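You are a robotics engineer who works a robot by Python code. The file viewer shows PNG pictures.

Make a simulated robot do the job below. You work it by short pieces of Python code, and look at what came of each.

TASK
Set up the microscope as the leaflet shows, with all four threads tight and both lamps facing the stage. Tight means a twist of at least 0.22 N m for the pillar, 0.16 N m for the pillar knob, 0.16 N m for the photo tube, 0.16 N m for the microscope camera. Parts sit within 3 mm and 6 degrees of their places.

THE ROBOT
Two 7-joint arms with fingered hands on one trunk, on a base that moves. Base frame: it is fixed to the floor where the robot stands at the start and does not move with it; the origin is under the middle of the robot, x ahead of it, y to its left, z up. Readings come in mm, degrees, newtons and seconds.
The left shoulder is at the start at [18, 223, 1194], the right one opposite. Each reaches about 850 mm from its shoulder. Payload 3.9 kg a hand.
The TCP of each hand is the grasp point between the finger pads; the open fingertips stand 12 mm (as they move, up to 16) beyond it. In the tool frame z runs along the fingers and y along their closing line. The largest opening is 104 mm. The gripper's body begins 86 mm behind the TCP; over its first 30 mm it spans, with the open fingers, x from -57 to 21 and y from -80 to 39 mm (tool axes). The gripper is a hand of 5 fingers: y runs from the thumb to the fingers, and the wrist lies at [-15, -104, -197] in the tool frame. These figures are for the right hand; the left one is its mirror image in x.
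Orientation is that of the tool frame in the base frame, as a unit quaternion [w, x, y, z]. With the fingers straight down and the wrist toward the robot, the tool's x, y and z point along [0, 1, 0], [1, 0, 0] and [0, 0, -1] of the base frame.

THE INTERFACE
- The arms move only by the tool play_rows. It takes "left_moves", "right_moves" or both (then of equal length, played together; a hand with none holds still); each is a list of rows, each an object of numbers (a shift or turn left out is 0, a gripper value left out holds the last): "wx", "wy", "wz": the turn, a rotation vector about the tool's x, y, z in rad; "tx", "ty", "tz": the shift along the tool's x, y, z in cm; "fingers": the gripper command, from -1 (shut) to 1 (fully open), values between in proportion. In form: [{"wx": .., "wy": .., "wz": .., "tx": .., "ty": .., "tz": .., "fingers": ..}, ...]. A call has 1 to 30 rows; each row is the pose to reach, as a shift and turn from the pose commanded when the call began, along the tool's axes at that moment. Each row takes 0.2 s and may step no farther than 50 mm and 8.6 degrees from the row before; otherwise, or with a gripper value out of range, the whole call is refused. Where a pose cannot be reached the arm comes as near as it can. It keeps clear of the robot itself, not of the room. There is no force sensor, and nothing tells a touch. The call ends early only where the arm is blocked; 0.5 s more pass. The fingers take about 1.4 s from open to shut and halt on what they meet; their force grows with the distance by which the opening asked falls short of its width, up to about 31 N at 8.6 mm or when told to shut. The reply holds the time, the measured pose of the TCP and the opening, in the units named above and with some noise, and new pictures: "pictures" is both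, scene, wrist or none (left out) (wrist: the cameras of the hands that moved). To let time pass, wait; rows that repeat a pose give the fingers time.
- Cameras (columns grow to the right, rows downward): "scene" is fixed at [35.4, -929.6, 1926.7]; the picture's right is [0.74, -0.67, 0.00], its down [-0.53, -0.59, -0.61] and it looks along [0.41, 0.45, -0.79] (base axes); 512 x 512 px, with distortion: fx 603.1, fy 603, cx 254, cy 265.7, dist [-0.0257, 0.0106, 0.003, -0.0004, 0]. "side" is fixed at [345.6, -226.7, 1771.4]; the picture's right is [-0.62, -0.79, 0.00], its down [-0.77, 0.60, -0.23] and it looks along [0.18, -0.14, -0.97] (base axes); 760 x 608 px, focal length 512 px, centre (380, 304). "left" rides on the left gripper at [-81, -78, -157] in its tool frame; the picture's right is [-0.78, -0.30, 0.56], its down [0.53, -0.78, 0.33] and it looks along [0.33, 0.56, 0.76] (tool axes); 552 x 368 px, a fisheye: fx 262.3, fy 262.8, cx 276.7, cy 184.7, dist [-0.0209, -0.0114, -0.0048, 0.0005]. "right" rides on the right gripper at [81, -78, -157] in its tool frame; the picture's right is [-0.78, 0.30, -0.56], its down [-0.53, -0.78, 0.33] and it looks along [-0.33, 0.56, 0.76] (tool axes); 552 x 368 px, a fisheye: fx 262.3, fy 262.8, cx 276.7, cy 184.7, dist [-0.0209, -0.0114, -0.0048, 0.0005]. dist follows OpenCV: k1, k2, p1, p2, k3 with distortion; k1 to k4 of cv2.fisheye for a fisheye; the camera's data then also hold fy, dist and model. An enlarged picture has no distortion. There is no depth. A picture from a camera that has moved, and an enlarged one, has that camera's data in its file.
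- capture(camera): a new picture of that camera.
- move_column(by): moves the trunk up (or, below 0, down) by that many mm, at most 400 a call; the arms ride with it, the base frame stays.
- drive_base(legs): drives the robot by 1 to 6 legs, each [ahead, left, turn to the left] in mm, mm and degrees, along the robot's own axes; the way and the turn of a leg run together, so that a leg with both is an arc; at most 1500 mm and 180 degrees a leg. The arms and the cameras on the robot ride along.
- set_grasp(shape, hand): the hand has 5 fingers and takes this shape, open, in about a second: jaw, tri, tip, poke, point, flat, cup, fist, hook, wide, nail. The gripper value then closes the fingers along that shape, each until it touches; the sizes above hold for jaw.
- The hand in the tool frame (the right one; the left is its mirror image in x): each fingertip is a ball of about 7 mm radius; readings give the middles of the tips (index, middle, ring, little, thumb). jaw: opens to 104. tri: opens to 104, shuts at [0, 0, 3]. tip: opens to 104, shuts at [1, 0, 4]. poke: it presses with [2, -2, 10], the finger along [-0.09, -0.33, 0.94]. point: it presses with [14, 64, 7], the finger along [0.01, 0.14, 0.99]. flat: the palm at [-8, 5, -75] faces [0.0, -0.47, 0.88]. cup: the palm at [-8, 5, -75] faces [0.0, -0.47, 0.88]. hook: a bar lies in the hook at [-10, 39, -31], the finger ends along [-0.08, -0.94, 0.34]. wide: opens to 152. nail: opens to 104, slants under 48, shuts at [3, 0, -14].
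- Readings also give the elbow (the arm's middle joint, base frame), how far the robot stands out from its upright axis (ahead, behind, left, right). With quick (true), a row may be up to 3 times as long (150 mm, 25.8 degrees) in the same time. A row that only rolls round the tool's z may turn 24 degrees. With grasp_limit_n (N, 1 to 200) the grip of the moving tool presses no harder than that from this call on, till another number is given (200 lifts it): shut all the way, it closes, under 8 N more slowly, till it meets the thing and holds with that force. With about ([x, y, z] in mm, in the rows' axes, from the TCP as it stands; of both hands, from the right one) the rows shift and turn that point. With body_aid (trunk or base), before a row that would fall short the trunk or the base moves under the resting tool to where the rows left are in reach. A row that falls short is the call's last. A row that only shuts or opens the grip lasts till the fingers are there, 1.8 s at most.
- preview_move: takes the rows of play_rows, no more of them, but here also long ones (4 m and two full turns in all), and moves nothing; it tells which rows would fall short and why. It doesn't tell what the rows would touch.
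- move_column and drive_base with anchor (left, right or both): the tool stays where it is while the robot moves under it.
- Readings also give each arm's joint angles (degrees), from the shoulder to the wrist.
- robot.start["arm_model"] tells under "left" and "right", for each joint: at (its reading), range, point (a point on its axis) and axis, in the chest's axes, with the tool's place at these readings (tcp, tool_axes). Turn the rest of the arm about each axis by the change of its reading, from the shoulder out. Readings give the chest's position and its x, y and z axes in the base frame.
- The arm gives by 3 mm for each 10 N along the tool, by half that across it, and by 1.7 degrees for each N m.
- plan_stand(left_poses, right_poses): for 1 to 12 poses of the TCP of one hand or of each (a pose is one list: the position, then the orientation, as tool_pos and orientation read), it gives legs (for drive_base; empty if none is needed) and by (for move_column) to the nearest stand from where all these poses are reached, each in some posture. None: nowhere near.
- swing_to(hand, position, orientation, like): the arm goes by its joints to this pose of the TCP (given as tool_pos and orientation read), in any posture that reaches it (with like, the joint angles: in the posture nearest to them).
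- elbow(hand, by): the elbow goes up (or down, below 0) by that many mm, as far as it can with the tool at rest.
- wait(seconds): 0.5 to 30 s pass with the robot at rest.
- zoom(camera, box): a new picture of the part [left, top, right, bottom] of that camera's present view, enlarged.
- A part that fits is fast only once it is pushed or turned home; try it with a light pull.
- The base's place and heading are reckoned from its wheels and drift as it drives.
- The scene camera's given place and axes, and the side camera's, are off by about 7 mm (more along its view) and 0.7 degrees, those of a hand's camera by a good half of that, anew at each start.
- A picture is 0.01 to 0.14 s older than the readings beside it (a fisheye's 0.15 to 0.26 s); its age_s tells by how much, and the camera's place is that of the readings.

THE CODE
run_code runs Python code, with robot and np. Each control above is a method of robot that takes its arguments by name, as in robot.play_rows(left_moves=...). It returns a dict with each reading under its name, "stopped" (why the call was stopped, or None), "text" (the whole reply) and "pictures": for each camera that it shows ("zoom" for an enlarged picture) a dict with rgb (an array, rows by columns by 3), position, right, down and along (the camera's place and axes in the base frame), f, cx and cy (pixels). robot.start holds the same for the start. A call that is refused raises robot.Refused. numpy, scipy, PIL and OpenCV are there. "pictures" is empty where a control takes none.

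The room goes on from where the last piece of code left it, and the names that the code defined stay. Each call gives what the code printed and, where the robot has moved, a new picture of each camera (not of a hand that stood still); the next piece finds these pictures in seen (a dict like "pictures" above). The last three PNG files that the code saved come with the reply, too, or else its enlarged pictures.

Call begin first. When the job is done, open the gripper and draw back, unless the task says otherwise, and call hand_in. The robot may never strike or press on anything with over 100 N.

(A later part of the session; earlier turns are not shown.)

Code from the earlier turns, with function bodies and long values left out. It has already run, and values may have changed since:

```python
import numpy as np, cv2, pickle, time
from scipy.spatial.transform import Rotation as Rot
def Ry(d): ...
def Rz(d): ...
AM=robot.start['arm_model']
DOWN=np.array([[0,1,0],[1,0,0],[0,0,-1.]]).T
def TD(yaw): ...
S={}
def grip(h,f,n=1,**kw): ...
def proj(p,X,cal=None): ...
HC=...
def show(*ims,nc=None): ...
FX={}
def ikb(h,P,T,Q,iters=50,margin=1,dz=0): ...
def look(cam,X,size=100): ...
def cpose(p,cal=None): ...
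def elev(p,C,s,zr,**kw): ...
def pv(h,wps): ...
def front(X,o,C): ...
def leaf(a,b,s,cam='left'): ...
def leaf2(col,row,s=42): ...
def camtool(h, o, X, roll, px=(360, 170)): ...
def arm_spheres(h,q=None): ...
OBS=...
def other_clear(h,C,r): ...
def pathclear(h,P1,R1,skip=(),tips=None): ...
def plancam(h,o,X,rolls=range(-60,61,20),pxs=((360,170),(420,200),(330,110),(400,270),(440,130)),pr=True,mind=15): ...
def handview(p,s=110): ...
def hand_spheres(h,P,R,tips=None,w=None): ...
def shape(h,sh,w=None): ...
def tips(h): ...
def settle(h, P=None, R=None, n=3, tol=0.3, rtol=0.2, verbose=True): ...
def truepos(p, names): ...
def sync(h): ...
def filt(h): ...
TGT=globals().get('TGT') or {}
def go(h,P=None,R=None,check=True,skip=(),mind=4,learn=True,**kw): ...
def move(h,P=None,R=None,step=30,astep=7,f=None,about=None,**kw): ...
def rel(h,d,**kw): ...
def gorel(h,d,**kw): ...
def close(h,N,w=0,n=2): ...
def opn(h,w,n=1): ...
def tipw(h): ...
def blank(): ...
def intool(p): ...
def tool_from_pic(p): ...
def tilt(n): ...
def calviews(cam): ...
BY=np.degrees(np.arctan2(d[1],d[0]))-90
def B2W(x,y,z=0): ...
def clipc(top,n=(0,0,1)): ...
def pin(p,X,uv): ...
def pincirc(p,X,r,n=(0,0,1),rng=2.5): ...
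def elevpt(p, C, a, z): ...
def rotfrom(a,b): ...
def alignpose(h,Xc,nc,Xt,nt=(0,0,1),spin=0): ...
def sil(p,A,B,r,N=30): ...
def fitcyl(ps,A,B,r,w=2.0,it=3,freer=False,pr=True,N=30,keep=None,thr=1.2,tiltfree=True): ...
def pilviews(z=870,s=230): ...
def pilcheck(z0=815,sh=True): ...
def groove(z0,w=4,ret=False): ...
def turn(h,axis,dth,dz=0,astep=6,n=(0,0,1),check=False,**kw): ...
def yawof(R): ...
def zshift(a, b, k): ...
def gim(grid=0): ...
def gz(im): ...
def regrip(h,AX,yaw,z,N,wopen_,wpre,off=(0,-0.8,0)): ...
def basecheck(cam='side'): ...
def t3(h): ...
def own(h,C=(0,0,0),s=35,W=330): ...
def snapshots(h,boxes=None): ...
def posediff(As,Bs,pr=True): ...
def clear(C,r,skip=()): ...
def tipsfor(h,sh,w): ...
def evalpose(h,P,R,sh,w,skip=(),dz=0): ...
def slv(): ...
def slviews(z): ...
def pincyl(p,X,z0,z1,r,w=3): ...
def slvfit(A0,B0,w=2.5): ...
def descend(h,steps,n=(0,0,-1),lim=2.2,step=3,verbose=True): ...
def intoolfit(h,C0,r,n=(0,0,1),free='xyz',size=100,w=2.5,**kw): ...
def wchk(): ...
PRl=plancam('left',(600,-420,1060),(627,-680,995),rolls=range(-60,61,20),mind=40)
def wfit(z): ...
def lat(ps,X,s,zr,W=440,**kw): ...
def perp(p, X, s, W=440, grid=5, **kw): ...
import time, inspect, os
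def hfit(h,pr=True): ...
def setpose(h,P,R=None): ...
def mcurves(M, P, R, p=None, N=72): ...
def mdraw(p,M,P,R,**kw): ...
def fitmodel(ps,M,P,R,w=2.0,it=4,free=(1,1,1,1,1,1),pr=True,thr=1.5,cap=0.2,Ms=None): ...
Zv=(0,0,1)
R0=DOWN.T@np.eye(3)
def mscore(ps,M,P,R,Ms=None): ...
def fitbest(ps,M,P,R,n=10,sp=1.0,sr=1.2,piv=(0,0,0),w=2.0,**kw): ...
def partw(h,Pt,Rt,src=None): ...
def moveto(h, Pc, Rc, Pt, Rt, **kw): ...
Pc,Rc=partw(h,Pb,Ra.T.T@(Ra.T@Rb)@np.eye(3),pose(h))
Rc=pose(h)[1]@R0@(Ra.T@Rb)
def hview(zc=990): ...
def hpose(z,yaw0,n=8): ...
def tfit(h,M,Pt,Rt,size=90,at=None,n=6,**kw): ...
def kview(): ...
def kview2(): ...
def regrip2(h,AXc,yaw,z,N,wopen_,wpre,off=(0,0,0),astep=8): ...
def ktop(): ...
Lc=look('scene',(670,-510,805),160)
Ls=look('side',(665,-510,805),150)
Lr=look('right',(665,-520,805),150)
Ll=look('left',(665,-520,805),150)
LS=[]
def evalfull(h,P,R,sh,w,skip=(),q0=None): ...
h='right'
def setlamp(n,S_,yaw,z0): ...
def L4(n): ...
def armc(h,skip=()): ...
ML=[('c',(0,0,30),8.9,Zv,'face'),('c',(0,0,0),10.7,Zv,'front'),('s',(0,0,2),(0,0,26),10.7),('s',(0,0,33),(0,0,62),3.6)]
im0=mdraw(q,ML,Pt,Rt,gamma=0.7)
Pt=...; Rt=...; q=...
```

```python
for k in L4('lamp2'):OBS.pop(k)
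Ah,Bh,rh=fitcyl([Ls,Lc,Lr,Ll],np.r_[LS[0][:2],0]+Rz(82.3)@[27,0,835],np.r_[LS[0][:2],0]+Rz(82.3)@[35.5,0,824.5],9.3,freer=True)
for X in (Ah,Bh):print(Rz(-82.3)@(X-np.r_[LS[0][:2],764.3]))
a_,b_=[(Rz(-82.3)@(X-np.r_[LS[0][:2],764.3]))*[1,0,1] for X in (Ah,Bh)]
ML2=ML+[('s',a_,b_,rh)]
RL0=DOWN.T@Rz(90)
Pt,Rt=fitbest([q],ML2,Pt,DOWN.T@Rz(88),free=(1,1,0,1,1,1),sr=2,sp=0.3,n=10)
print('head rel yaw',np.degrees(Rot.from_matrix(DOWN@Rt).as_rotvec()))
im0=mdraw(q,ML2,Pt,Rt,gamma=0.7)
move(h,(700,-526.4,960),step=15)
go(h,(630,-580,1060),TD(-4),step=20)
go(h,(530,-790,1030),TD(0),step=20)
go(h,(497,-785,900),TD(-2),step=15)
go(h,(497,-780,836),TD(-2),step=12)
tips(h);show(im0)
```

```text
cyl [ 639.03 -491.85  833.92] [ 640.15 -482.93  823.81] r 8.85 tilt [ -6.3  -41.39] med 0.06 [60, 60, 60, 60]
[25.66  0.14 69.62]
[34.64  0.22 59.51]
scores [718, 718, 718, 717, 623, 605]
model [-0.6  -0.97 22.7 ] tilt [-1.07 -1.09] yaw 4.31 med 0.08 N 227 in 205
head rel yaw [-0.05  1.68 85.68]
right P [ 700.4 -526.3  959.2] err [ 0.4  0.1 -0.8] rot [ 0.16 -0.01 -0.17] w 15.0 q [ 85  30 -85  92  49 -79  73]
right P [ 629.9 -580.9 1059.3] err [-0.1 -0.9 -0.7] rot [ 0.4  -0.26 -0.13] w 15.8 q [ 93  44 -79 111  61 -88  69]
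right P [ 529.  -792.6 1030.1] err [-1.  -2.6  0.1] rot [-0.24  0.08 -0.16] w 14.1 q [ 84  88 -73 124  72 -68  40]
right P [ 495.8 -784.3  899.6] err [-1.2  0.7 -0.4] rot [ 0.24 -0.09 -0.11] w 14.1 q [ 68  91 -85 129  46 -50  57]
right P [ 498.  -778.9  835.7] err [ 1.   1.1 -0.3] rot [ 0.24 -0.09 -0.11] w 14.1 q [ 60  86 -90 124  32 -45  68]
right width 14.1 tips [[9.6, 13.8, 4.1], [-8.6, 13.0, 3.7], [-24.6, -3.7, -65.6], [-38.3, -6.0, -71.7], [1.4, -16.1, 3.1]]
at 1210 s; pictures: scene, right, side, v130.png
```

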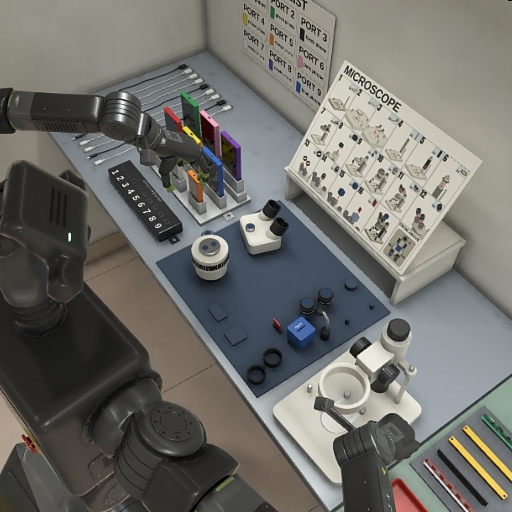

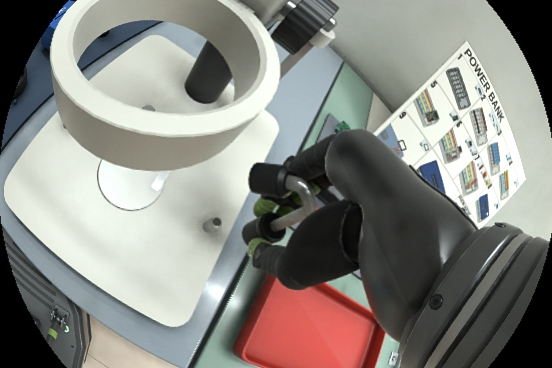

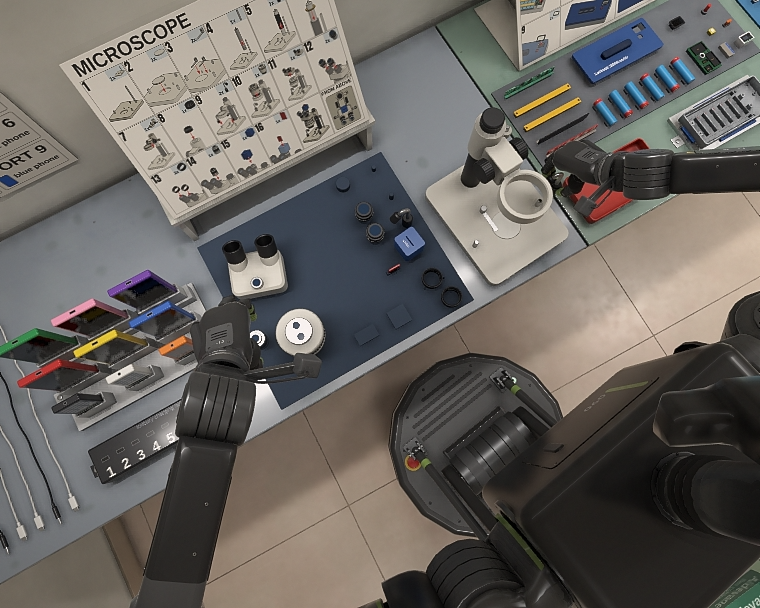

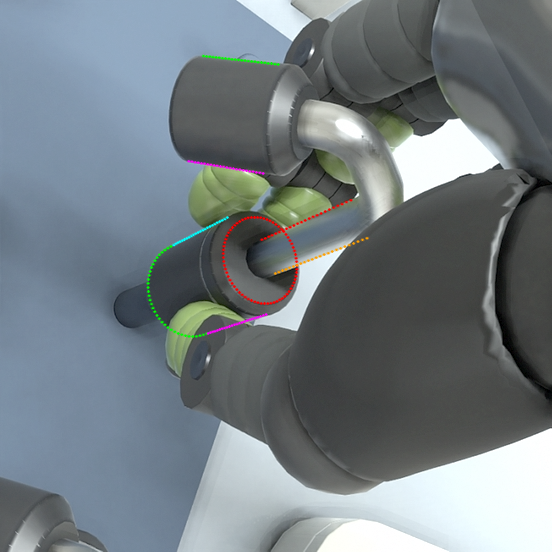

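```python
PIN=FX['lampR']
PRc=plancam('left',np.array([540,-520,880.]),PIN,rolls=range(-60,61,15))
go('left',(580,-330,1020),TD(-30));go('left',*PRc)
Pt,Rt,q=tfit(h,ML2,Pt,Rt,at=(0,0,35),size=100,free=(1,1,0,1,1,1),sr=1.5,sp=0.3)
print('head rel',np.degrees(Rot.from_matrix(DOWN@Rt).as_rotvec()))
Pc,Rc=partw(h,Pt,Rt)
Q=Rz(BY+90)@Rc.T;P1=np.r_[PIN[:2],808]+Q@(TGT[h][0]-Pc);print(P1,pathclear(h,P1,Q@TGT[h][1],skip=['lampR']))
moveto(h,Pc,Rc,np.r_[PIN[:2],808],Rz(BY+90),step=6,astep=2)
def pinview(PIN,cams,zc=803):
    ps=[look(c,(PIN[0],PIN[1],zc+8),70) for c in cams]
    show(*[elev(p,PIN,20,(zc-25,zc+25) if abs(cpose(p)[0][2]-zc)<110 else (zc-35,zc+25),grid=5,gamma=0.75,W=520) for p in ps],nc=len(ps));return ps
V3=pinview(PIN,['left','right','side'])
```

```text
no camera pose
left P [ 580.4 -330.7 1020. ] err [ 0.4 -0.7  0. ] rot [-0.1  -0.06  0.41] w 52.9 q [ 108   43 -103  117   70  -57   53]
Traceback (most recent call last):
  File "code156", line 4, in <module>
    go('left',(580,-330,1020),TD(-30));go('left',*PRc)
                                       ~~^^^^^^^^^^^^^
TypeError: Value after * must be an iterable, not NoneType
at 1212 s; pictures: scene, left, side
```

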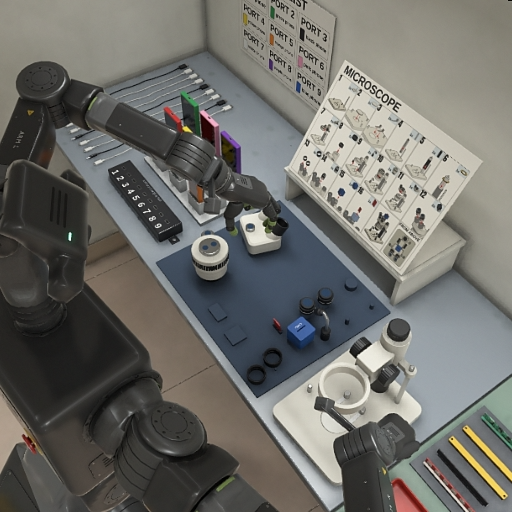

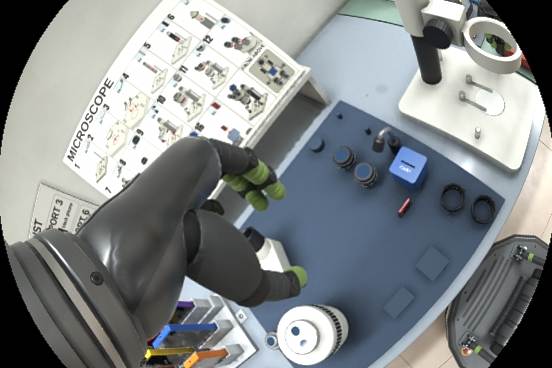

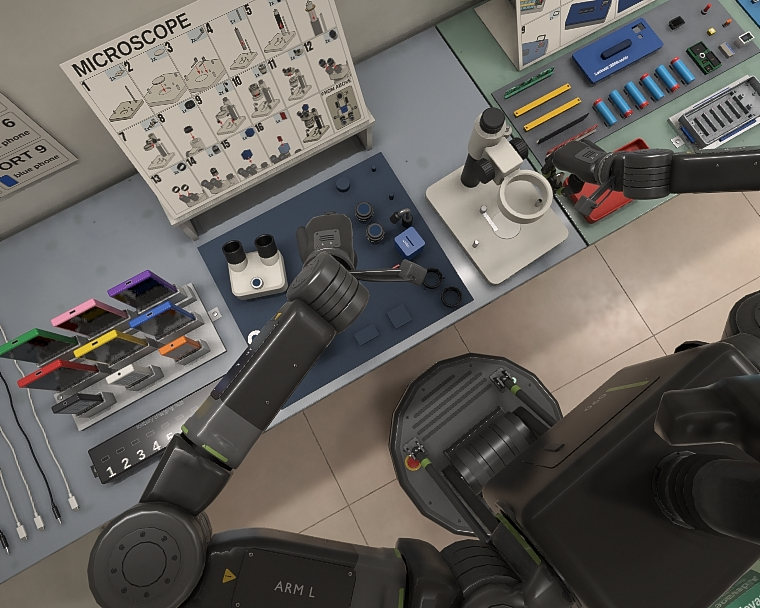

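```python
cands=[]
for o in ([560,-500,890],[600,-540,890],[500,-480,890],[450,-520,880],[600,-500,900],[540,-450,900]):
    r_=plancam('left',np.array(o,float),PIN,rolls=range(-60,61,20),pxs=((360,170),(440,130),(470,200),(400,60),(330,60)))
    print(o,r_ is not None)
    if r_ is not None:cands.append((o,r_))
```

```text
no camera pose
[560, -500, 890] False
no camera pose
[600, -540, 890] False
no camera pose
[500, -480, 890] False
no camera pose
[450, -520, 880] False
no camera pose
[600, -500, 900] False
no camera pose
[540, -450, 900] False
at 1212 s; pictures: none, as the robot has not moved
```

```python
src='''
def searchcam(h,X,os_,rolls=range(-90,91,30),pxs=((360,170),(440,130),(470,220),(380,60),(400,300)),mind=15,top=5):
    rg=np.array(AM[h]['range']);res=[];qc=np.array(S['r'][h+'_joint angles']);why={}
    for o in os_:
      for px in pxs:
        for ro in rolls:
            P,R=camtool(h,np.array(o,float),X,ro,px);C,r=hand_spheres(h,P,R);c=sorted(clear(C,r)[:1]+[(other_clear(h,C,r),'other')])[0]
            if c[0]<mind:why[c[1]]=why.get(c[1],0)+1;continue
            Q,ok,E=ikb(h,P,R,np.array([qc,[80,20,-90,90,80,-40,20],[70,40,-70,110,50,-70,50]],float),30)
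            if not ok.any():why['ik']=why.get('ik',0)+1
            for q,k in zip(Q,ok):
                if not k:continue
                Ca,ra=arm_spheres(h,q);c2=min(c[0],clear(Ca,ra)[0][0]-10,other_clear(h,Ca,ra));mg=np.minimum(q-rg[:,0],rg[:,1]-q);mg[3]+=8
                if c2<mind:why['arm']=why.get('arm',0)+1;continue
                res.append((min(mg.min(),25)+min(c2,45)*0.6-np.abs(q-qc).mean()*0.1,P,R,q,c2,px,ro,o))
    res.sort(key=lambda a:-a[0]);print(why);seen_=[];out=[]
    for b in res:
        if tuple(b[7]) in seen_:continue
        seen_.append(tuple(b[7]));out.append((b[1],b[2]));print(len(out)-1,'cam',b[7],'TCP',b[1].round(),'z',b[2][:,2],np.round(b[3]),'clear',b[4],b[5],b[6])
        if len(out)>=top:break
    return out
'''
open('lib25.py','w').write(src);exec(src)
t0=time.time()
cs=searchcam('left',PIN,[[560,-480,900],[500,-470,920],[600,-470,930],[620,-520,900]]);print(time.time()-t0)
```

```text
{'cam': 11, 'lamp1a': 2, 'fknobL': 13, 'hbody': 17, 'hring': 15, 'table': 20, 'lamp1h': 11, 'sleeve': 6, 'bore': 25, 'eye1': 4, 'cup1': 1, 'base': 1, 'other': 1, 'card': 1, 'ik': 2, 'pknob': 1, 'lamp1': 1, 'eye2': 3, 'pillar': 1}
0 cam [600, -470, 930] TCP [ 496. -623.  984.] z [-0.2  -0.96 -0.2 ] [ 78.  -3. -99.  51. -10.  82.  -3.] clear 31.0 (470, 220) 90
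1 cam [560, -480, 900] TCP [ 477. -642.  966.] z [-0.08 -0.99 -0.14] [ 73.   1. -96.  61. -11.  69.  -5.] clear 22.4 (470, 220) 90
2 cam [500, -470, 920] TCP [ 511. -653.  982.] z [ 0.45 -0.88 -0.14] [  78.   11. -103.   89.   15.   21.  -25.] clear 15.4 (440, 130) 90
0.5356121063232422
at 1212 s; pictures: none, as the robot has not moved
```

```python
go('left',*PRl)
Pt,Rt,q=tfit(h,ML2,Pt,Rt,at=(0,0,35),size=100,free=(1,1,0,1,1,1),sr=1.5,sp=0.3)
print('head rel',np.degrees(Rot.from_matrix(DOWN@Rt).as_rotvec()))
Pc,Rc=partw(h,Pt,Rt)
Q=Rz(BY+90)@Rc.T;P1=np.r_[PIN[:2],808]+Q@(TGT[h][0]-Pc);print(P1,pathclear(h,P1,Q@TGT[h][1],skip=['lampR']))
moveto(h,Pc,Rc,np.r_[PIN[:2],808],Rz(BY+90),step=6,astep=2)
def pinview(PIN,cams,zc=803):
    ps=[look(c,(PIN[0],PIN[1],zc+4),70) for c in cams]
    show(*[elev(p,PIN,22,(zc-30,zc+25),grid=5,gamma=0.75,W=640) for p in ps],nc=len(ps));return ps
V3=pinview(PIN,['left','right','side'])
```

```text
left P [ 659.9 -526.3  910.3] err [-0.87 -0.28 -0.17] rot [ 0.06  0.28 -0.31] w 52.9 q [ 68  21 -86  76 104 -18  24]
scores [642, 642, 642, 641, 555, 552]
model [-0.53 -0.6  22.7 ] tilt [-1.23 -0.84] yaw 4.85 med 0.11 N 222 in 192
head rel [-0.38  1.59 85.13]
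[ 496.87 -751.38  830.71] [(13.9, 'hring'), (23.6, 'fknobR'), (33.9, 'hbody')]
right P [ 496.8 -751.7  829.4] err [-0.07 -0.32 -1.31] rot [-0.03  0.1   0.  ] w 14.5 q [ 59  83 -90 126  28 -45  70]
at 1218 s; pictures: scene, right, left, side, v131.png
```

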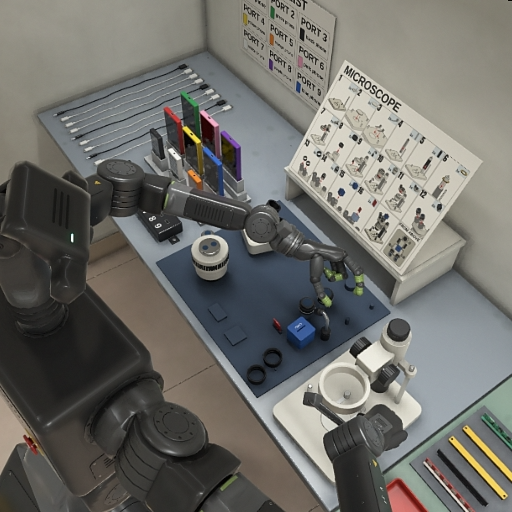

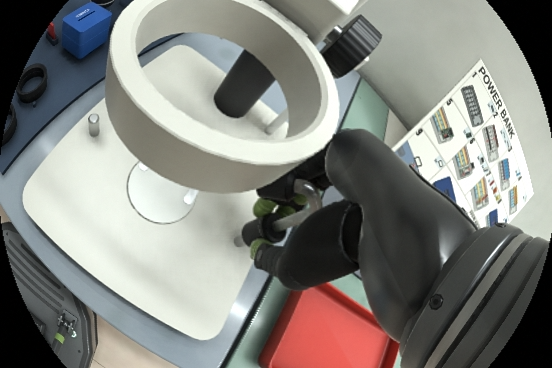

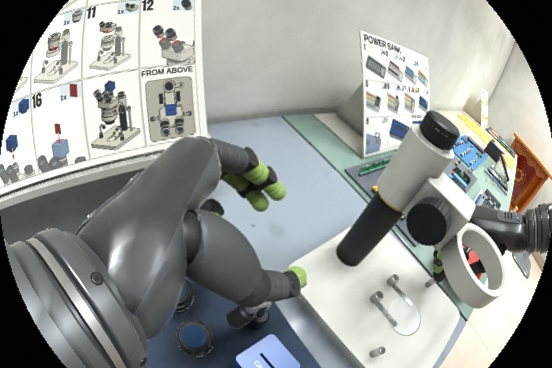

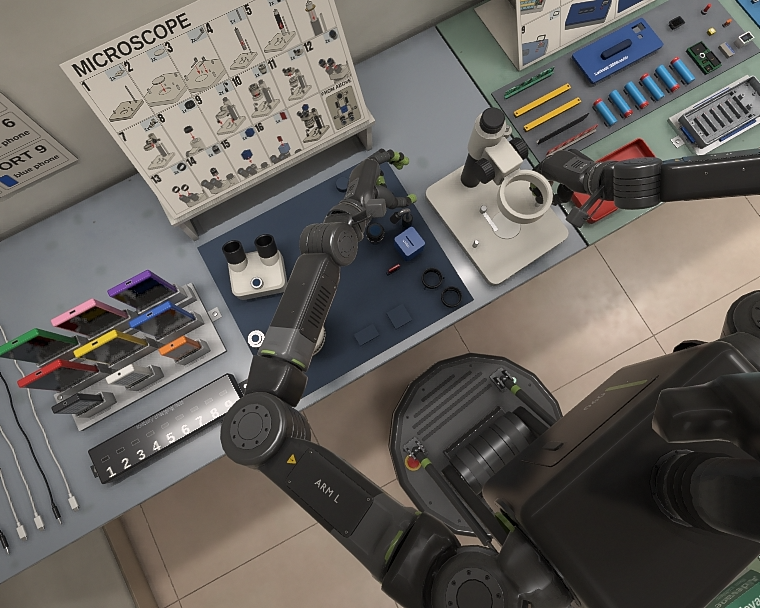

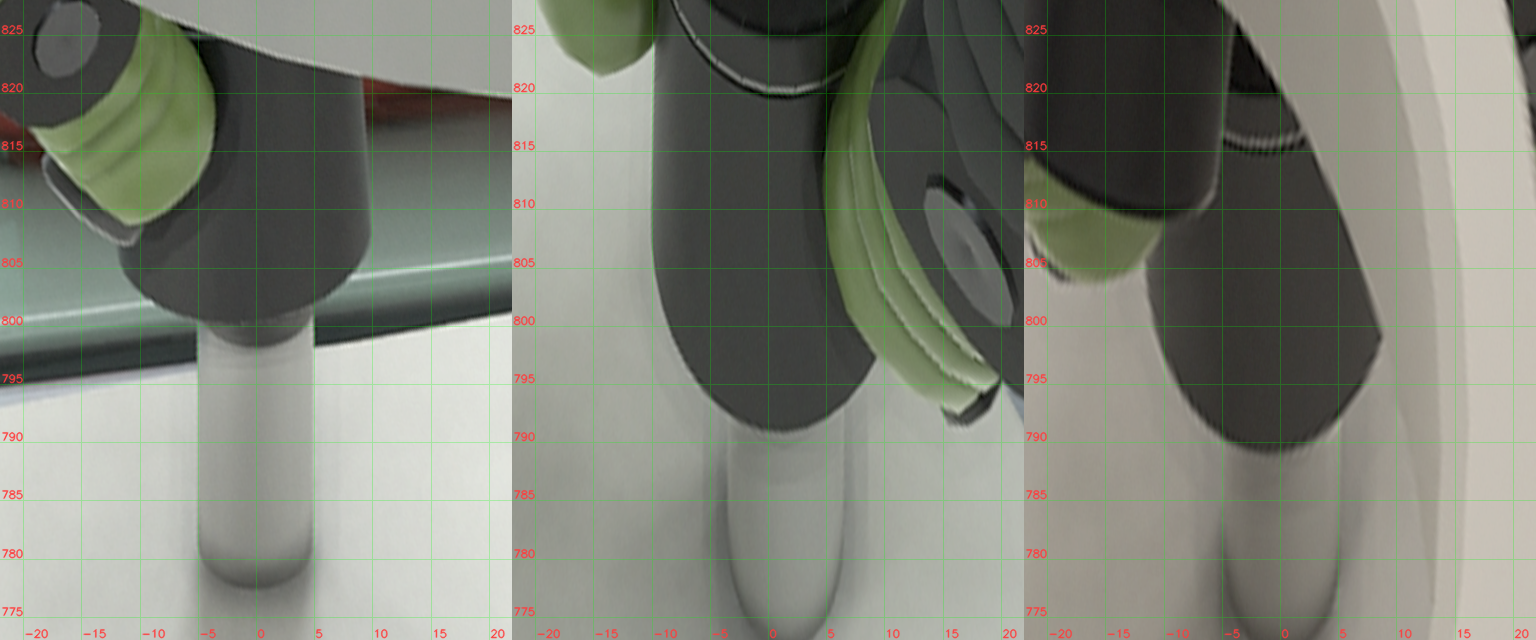

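```python
def pinreg(ps,PIN,z0=783,z1=796,r=5.0):
    for p in ps:
        p['fix']=None
        A_,B_,_=fitcyl([p],np.r_[PIN[:2],z0],np.r_[PIN[:2],z1],r,w=2.5,tiltfree=False,pr=False);pin(p,np.r_[PIN[:2],z0],proj(p,A_))
pinreg(V3,PIN,782,789)
pl3=look('left',(PIN[0],PIN[1],845),110);pl3['fix']=V3[0]['fix']
po3=look('right',(PIN[0],PIN[1],845),100);po3['fix']=V3[1]['fix']
Pw,Rw=fitbest([V3[0],V3[2],po3],ML2,np.r_[PIN[0]+1,PIN[1],807.5],Rz(BY+90),n=8,sp=0.4,sr=1.5)
show(mdraw(V3[0],ML2,Pw,Rw,gamma=0.7),mdraw(po3,ML2,Pw,Rw,gamma=0.7),mdraw(pl3,ML2,Pw,Rw,gamma=0.7),nc=3)
```

```text
scores [1048, 1047, 1044, 1044, 1027, 1007]
model [ 498.35 -751.75  806.67] tilt [-2.36  0.79] yaw 78.93 med 0.10 N 296 in 251
at 1218 s; pictures: v132.png
```

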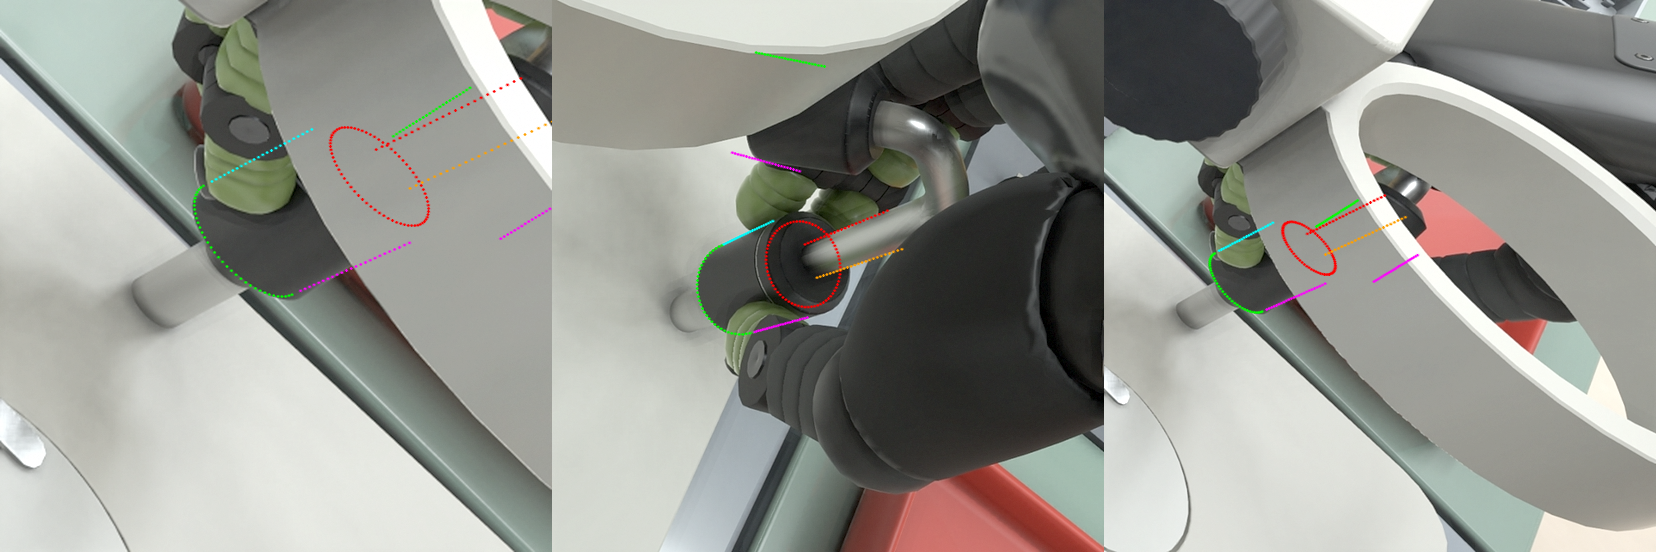

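```python
rel(h,(-1.0,0,0))
ok=descend(h,[3,2.5,2.5,3],step=3,lim=2.5)
tips(h)
V3=pinview(PIN,['left','right','side'],zc=800)
```

```text
right P [ 496.3 -751.4  829.7] err [ 0.43 -0.02 -1.01] rot [ 0.06  0.02 -0.16] w 14.9 q [ 59  83 -90 126  28 -45  70]
z 827.5 lag -0.2 side [ 0.1 -0.7  0. ] rot [ 0.1  0.  -0.2] w 14.9
z 824.7 lag -0.5 side [ 0.6 -1.5  0. ] rot [ 0.1  0.  -0.2] w 15.0
z 824.1 lag 1.4 side [-0.4 -0.2  0. ] rot [0.1 0.1 0. ] w 15.0
z 819.9 lag 0.2 side [1.  1.2 0. ] rot [-0.   0.1  0. ] w 15.0
right width 15.0 tips [[8.8, 11.9, 2.6], [-8.2, 13.5, 3.8], [-24.6, -3.7, -65.6], [-38.3, -6.0, -71.7], [-0.1, -16.0, 2.0]]
at 1221 s; pictures: scene, right, side, v133.png
```

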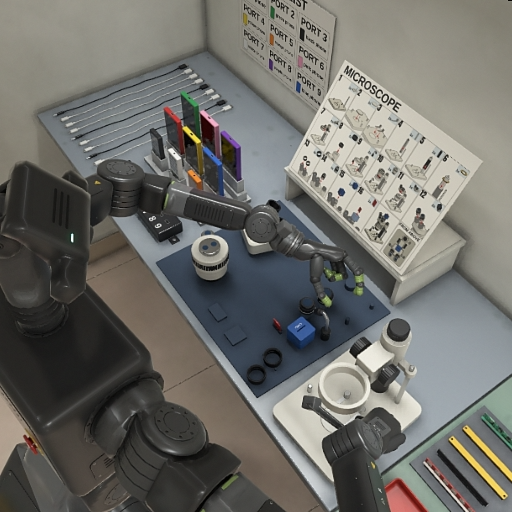

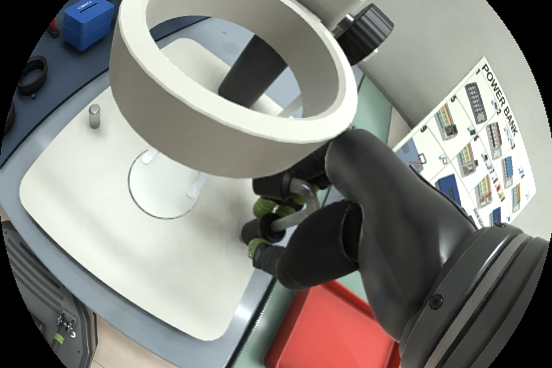

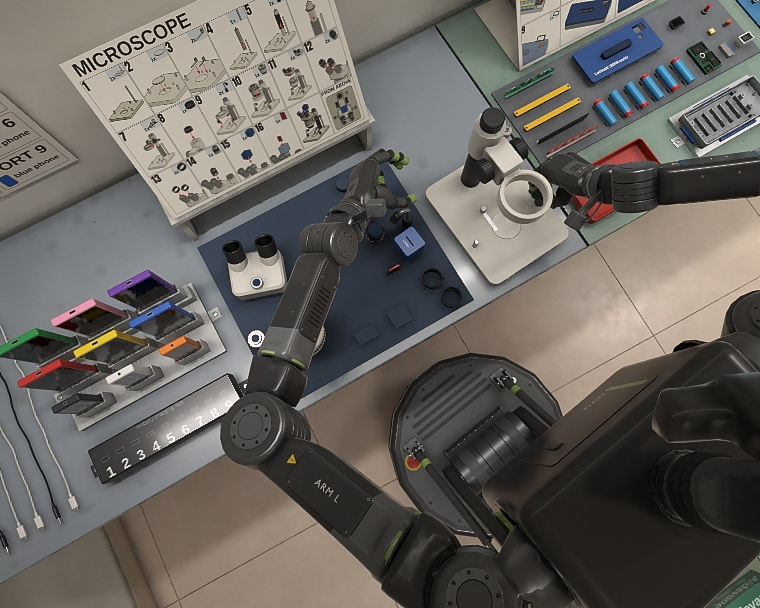

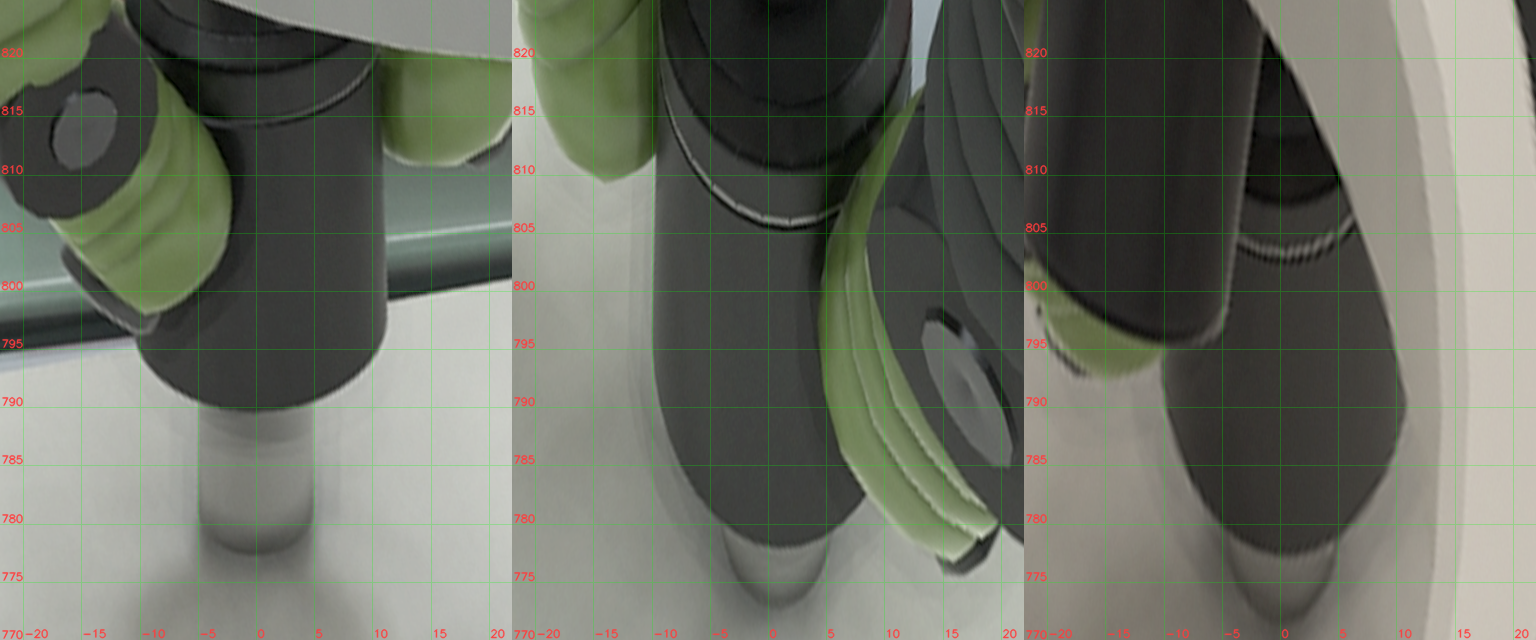

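```python
ML=[('c',(0,0,30),8.9,Zv,'face'),('c',(0,0,0),10.9,Zv,'front'),('s',(0,0,8),(0,0,18),10.6),('s',(0,0,33),(0,0,62),3.6)];ML2=ML+[('s',a_,b_,rh)]
ok=descend(h,[5,5,4,2,1.5,1.5],step=3,lim=2.4)
tips(h)
V3=pinview(PIN,['left','right','side'],zc=800)
def lampyaw(PIN,y0,cams=('left','right','side')):
    ps=[look(c,(PIN[0],PIN[1],825),110) for c in cams]
    for p in ps:
        if p['cam'] in HC:
            P_,_=fitmodel([p],ML,np.r_[PIN[:2],780.6],Rz(y0),free=(1,1,0,0,0,0),w=2,pr=False);pin(p,np.r_[PIN[:2],780.6],proj(p,P_))
    out=[]
    for y in np.arange(y0-12,y0+12.1,3):
        P_,R_=fitmodel(ps,ML2[-1:],np.r_[PIN[:2],780.6],Rz(y),free=(0,0,0,0,0,1),w=1.5,pr=False);out.append((mscore(ps,ML2[-1:],P_,R_),np.degrees(np.arctan2(R_[1,0],R_[0,0]))))
    out.sort(reverse=True);print('yaw',[(round(a),round(b,1)) for a,b in out[:4]]);y=out[0][1]
    show(*[mdraw(p,ML2,np.r_[PIN[:2],780.6],Rz(y),gamma=0.7)[:552,:][:, (104 if p['cam']=='side' else 0):][:,:552] for p in ps],nc=3);return y
yl=lampyaw(PIN,86)
```

```text
z 815.0 lag 0.3 side [-0.6 -1.   0. ] rot [ 0.1  0.  -0.2] w 15.0
z 810.3 lag 0.6 side [ 1.  -0.2  0. ] rot [0.1 0.1 0. ] w 15.0
z 804.7 lag -1.0 side [ 1.2 -0.2  0. ] rot [0.1 0.1 0. ] w 15.0
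z 804.2 lag 0.5 side [-0.1 -0.7  0. ] rot [0.1 0.  0. ] w 15.0
z 803.7 lag 1.5 side [ 1.6 -0.1  0. ] rot [0.1 0.  0. ] w 15.1
z 803.4 lag 2.7 side [ 1.6 -0.   0. ] rot [ 0.1 -0.1 -0. ] w 15.1
contact
right width 15.1 tips [[8.5, 12.1, 2.8], [-8.5, 13.3, 3.8], [-24.6, -3.7, -65.6], [-38.3, -6.0, -71.7], [1.2, -16.0, 1.8]]
yaw [(381, np.float64(80.2)), (380, np.float64(80.3)), (379, np.float64(80.4)), (203, np.float64(85.7))]
at 1225 s; pictures: scene, right, side, v134.png, v135.png
```

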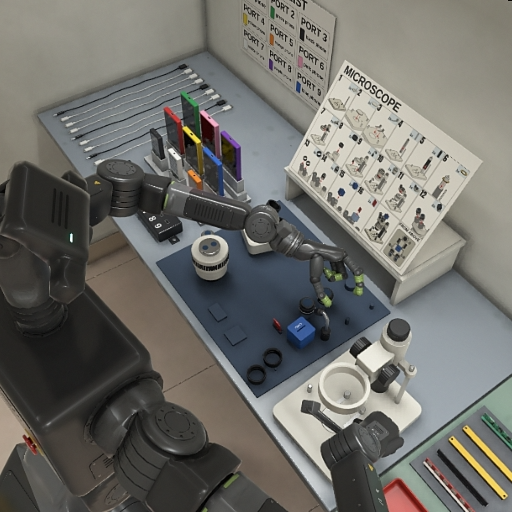

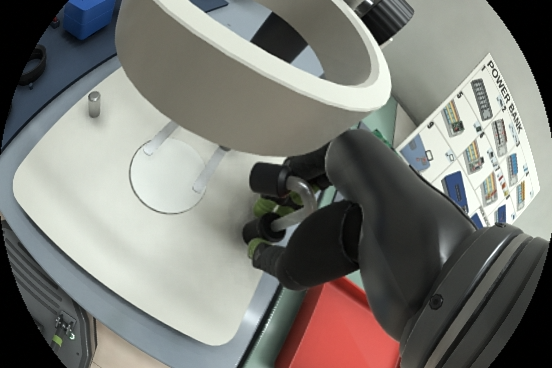

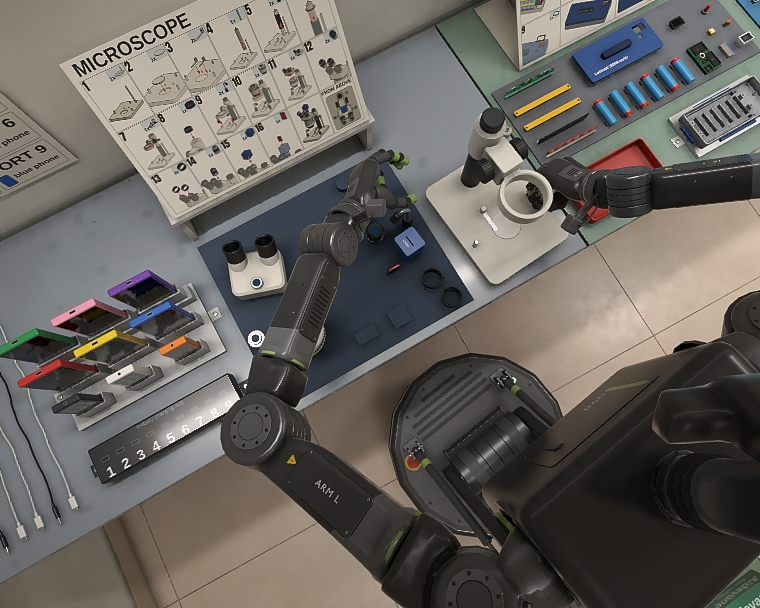

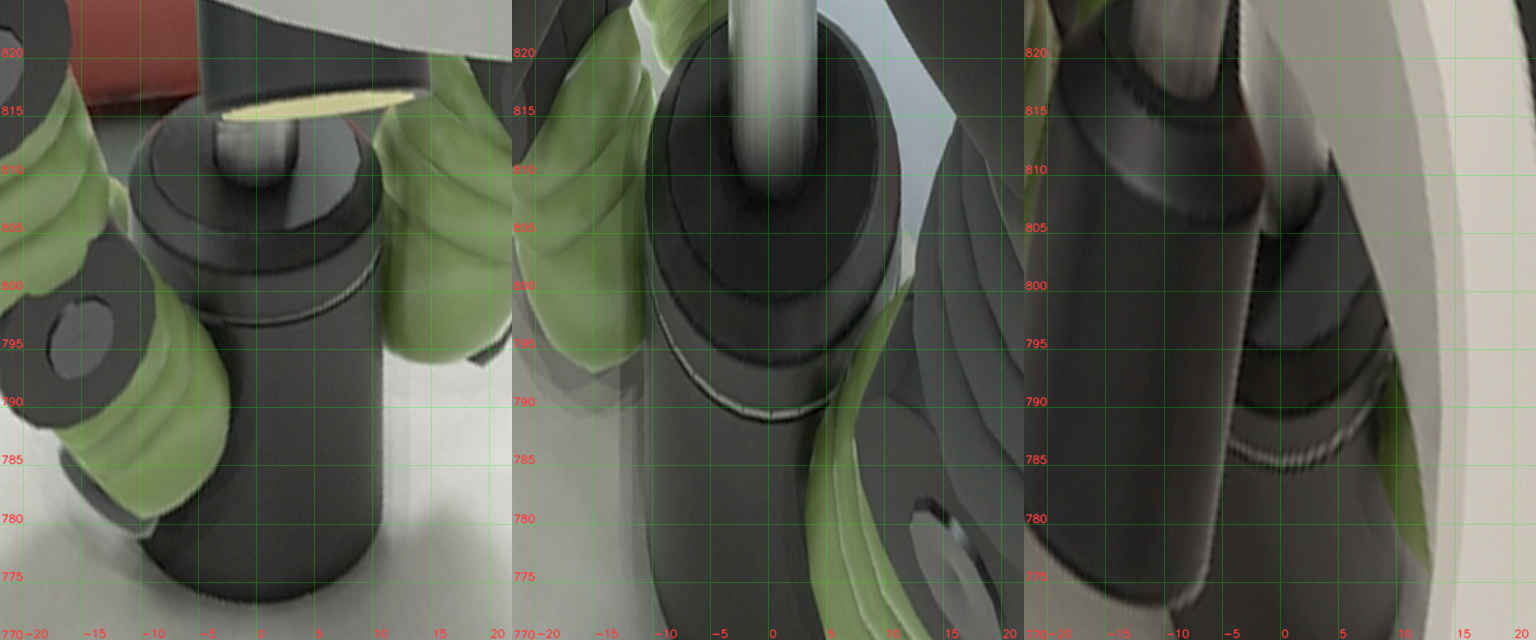

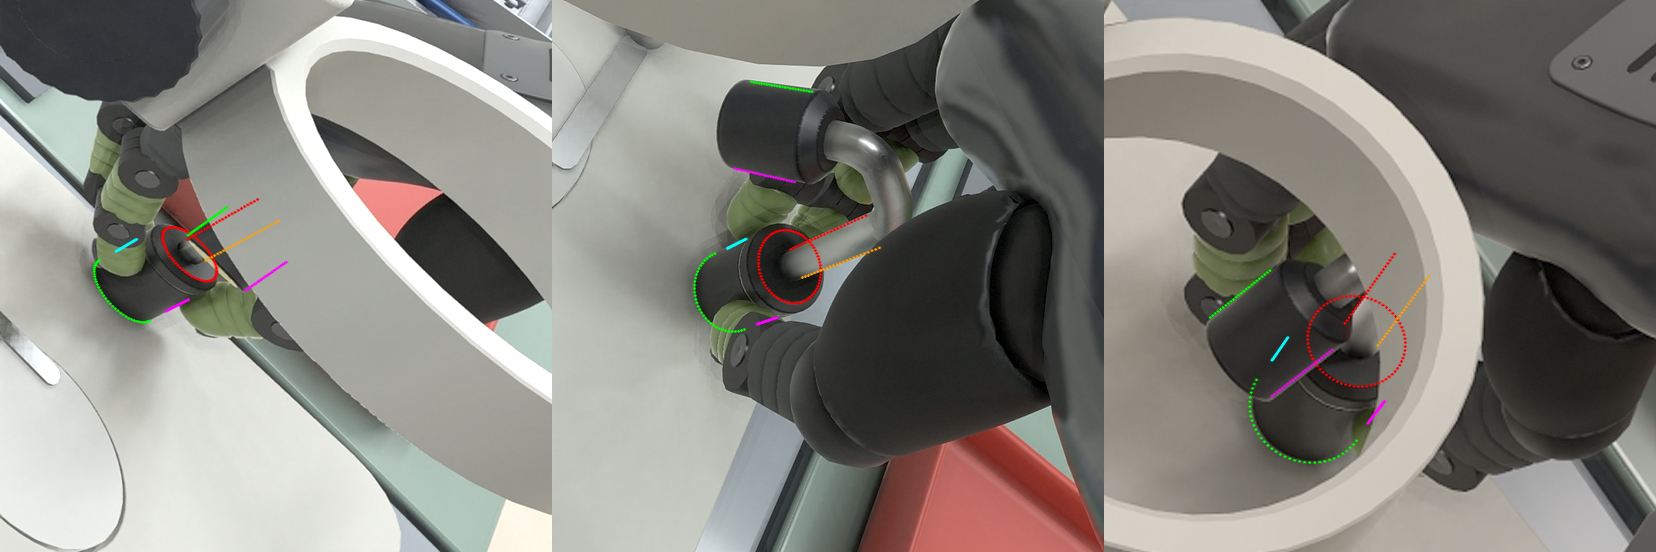

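```python
rel(h,(0,0,1.8),verbose=False)
turn(h,PIN,5.7,astep=2)
yl=lampyaw(PIN,86,cams=('right','side'))
opn(h,34)
yl=lampyaw(PIN,86,cams=('right','side'))
```

```text
right P [ 497.3 -751.6  804.1] err [ 1.43 -0.15  1.59] rot [ 0.09  0.04 -0.02] w 14.6 q [ 56  82 -91 122  26 -38  66]
yaw [(322, np.float64(86.4)), (321, np.float64(86.4)), (321, np.float64(86.4)), (165, np.float64(91.5))]
right width 35.8 tips [[9.7, 23.5, 4.0], [-9.2, 24.1, 4.2], [-25.3, -7.1, -56.7], [-37.7, -6.8, -63.4], [0.1, -25.1, 3.7]]
yaw [(275, np.float64(85.2)), (274, np.float64(85.1)), (257, np.float64(83.2)), (135, np.float64(88.9))]
at 1230 s; pictures: scene, right, side, v136.png, v137.png
```

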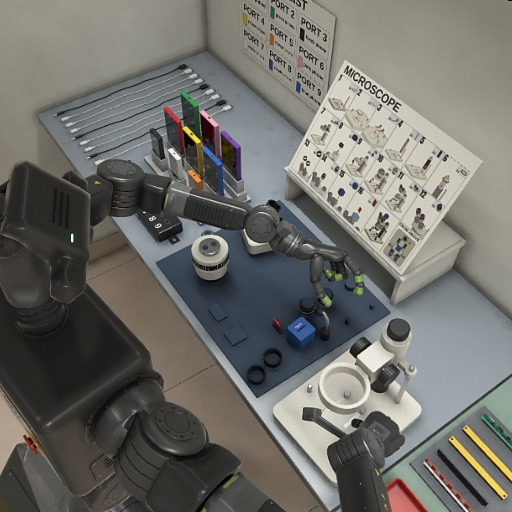

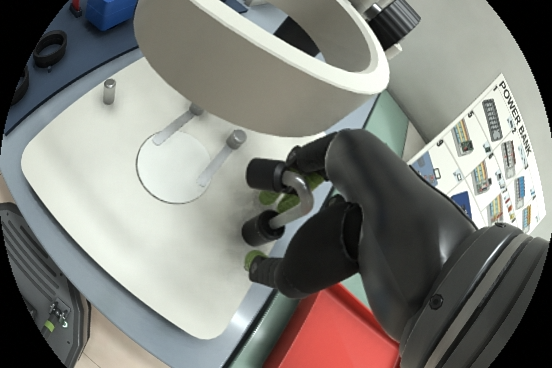

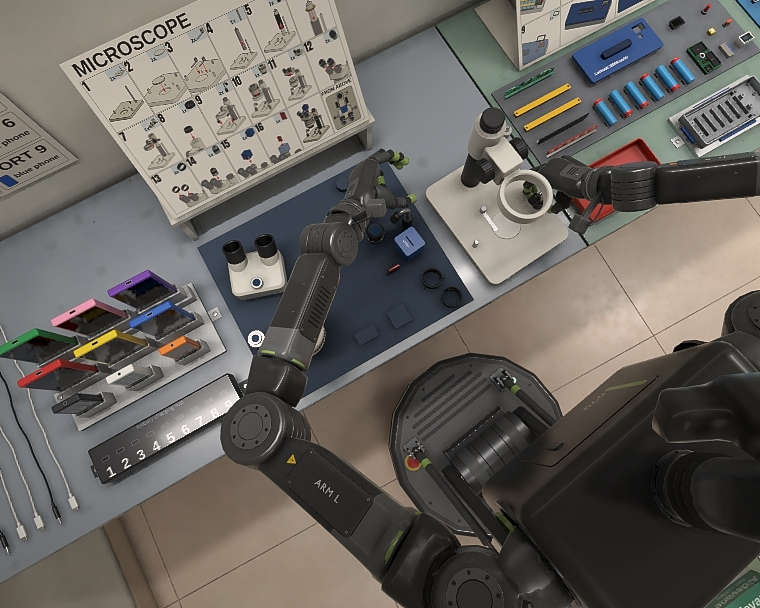

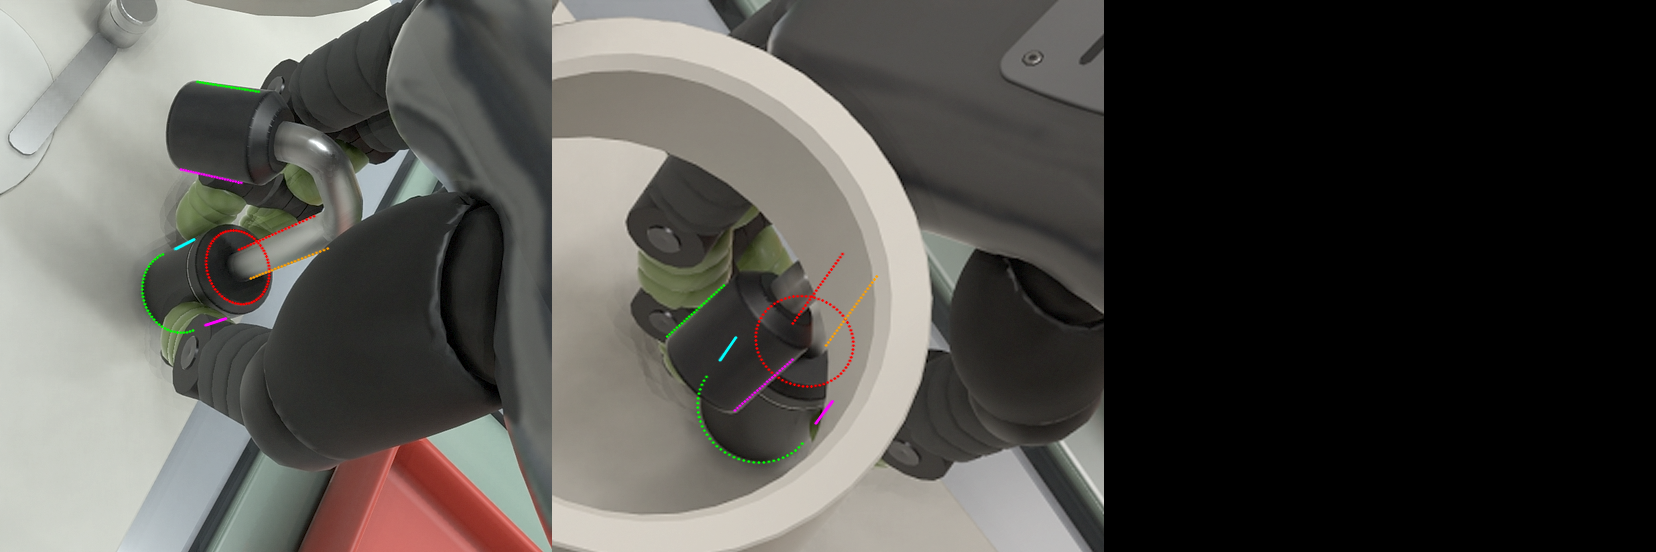

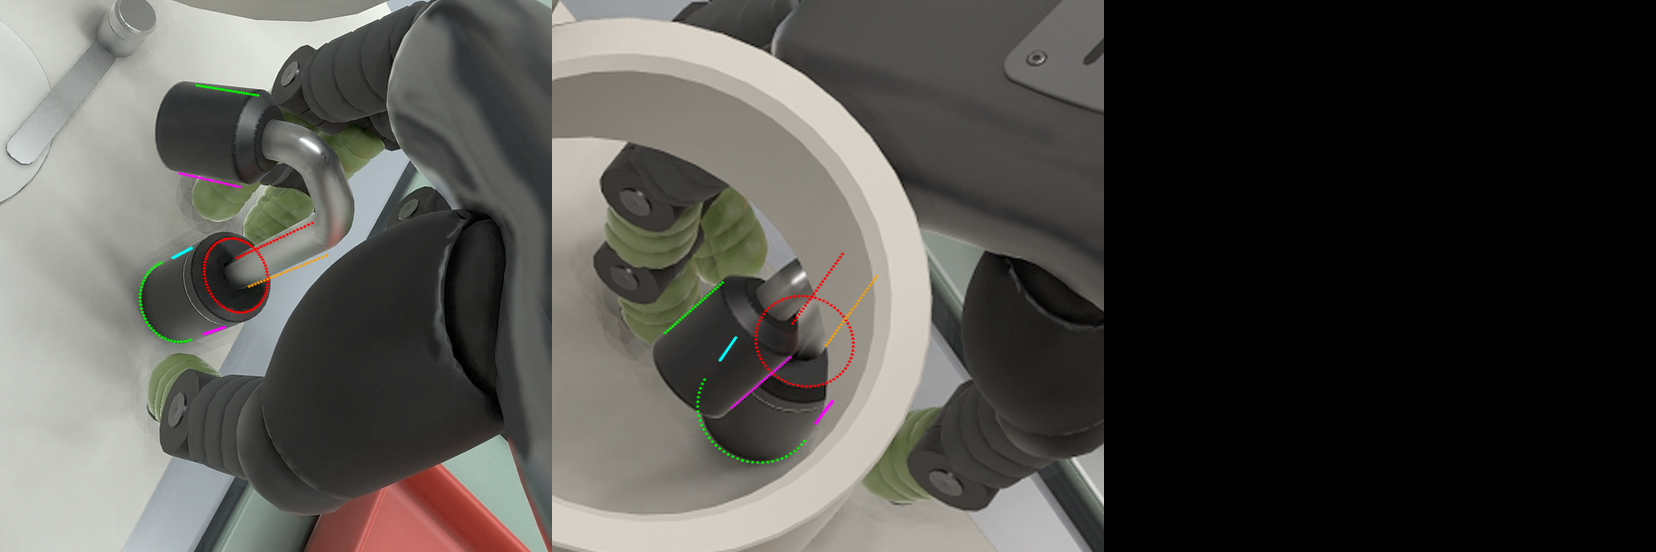

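```python
setlamp('LR',PIN,BY+90,780.6);OBS.pop('lampR');FX_all=dict(FX);FX.pop('lampR')
rel(h,Rz(BY)@np.array([0,-42,3.]),step=7)
sync(h);go(h,(500,-800,900),TD(5),step=15);go(h,(580,-820,1050),TD(20))
h='left'
go(h,(640,-470,940),TD(-60))
shape(h,'poke');grip(h,-1,verbose=False);t=tips(h)
a=look('right',(640,-480,930),200)
show(a,look('scene',(640,-480,930),220))
```

```text
right P [ 492.2 -793.6  806.5] err [-0.7  -0.25  0.99] rot [ 0.1   0.04 -0.18] w 35.8 q [ 56  87 -91 119  33 -31  58]
right P [ 500.8 -798.9  899. ] err [ 0.8  1.1 -1. ] rot [0.08 0.08 0.27] w 35.8 q [ 64  93 -81 125  55 -43  42]
right P [ 581.2 -819.2 1049.4] err [ 1.2  0.8 -0.6] rot [0.07 0.09 0.2 ] w 35.8 q [ 77  82 -63 105  90 -66   2]
left P [ 639.2 -469.7  939.1] err [-0.8  0.3 -0.9] rot [-0.22 -0.06  0.02] w 52.9 q [ 91  19 -99  84  86 -44   8]
left width 0.0 tips [[-1.7, 5.2, 4.5], [9.4, -4.0, -44.6], [24.8, -6.7, -48.6], [37.5, -8.3, -55.7], [-11.3, -0.3, -38.0]]
left width 0.0 tips [[-1.5, 0.9, 3.0], [9.0, -3.4, -47.4], [25.4, -6.8, -54.4], [37.4, -9.3, -61.5], [-5.8, -3.2, -41.8]]
at 1240 s; pictures: scene, right, left, side, v138.png
```

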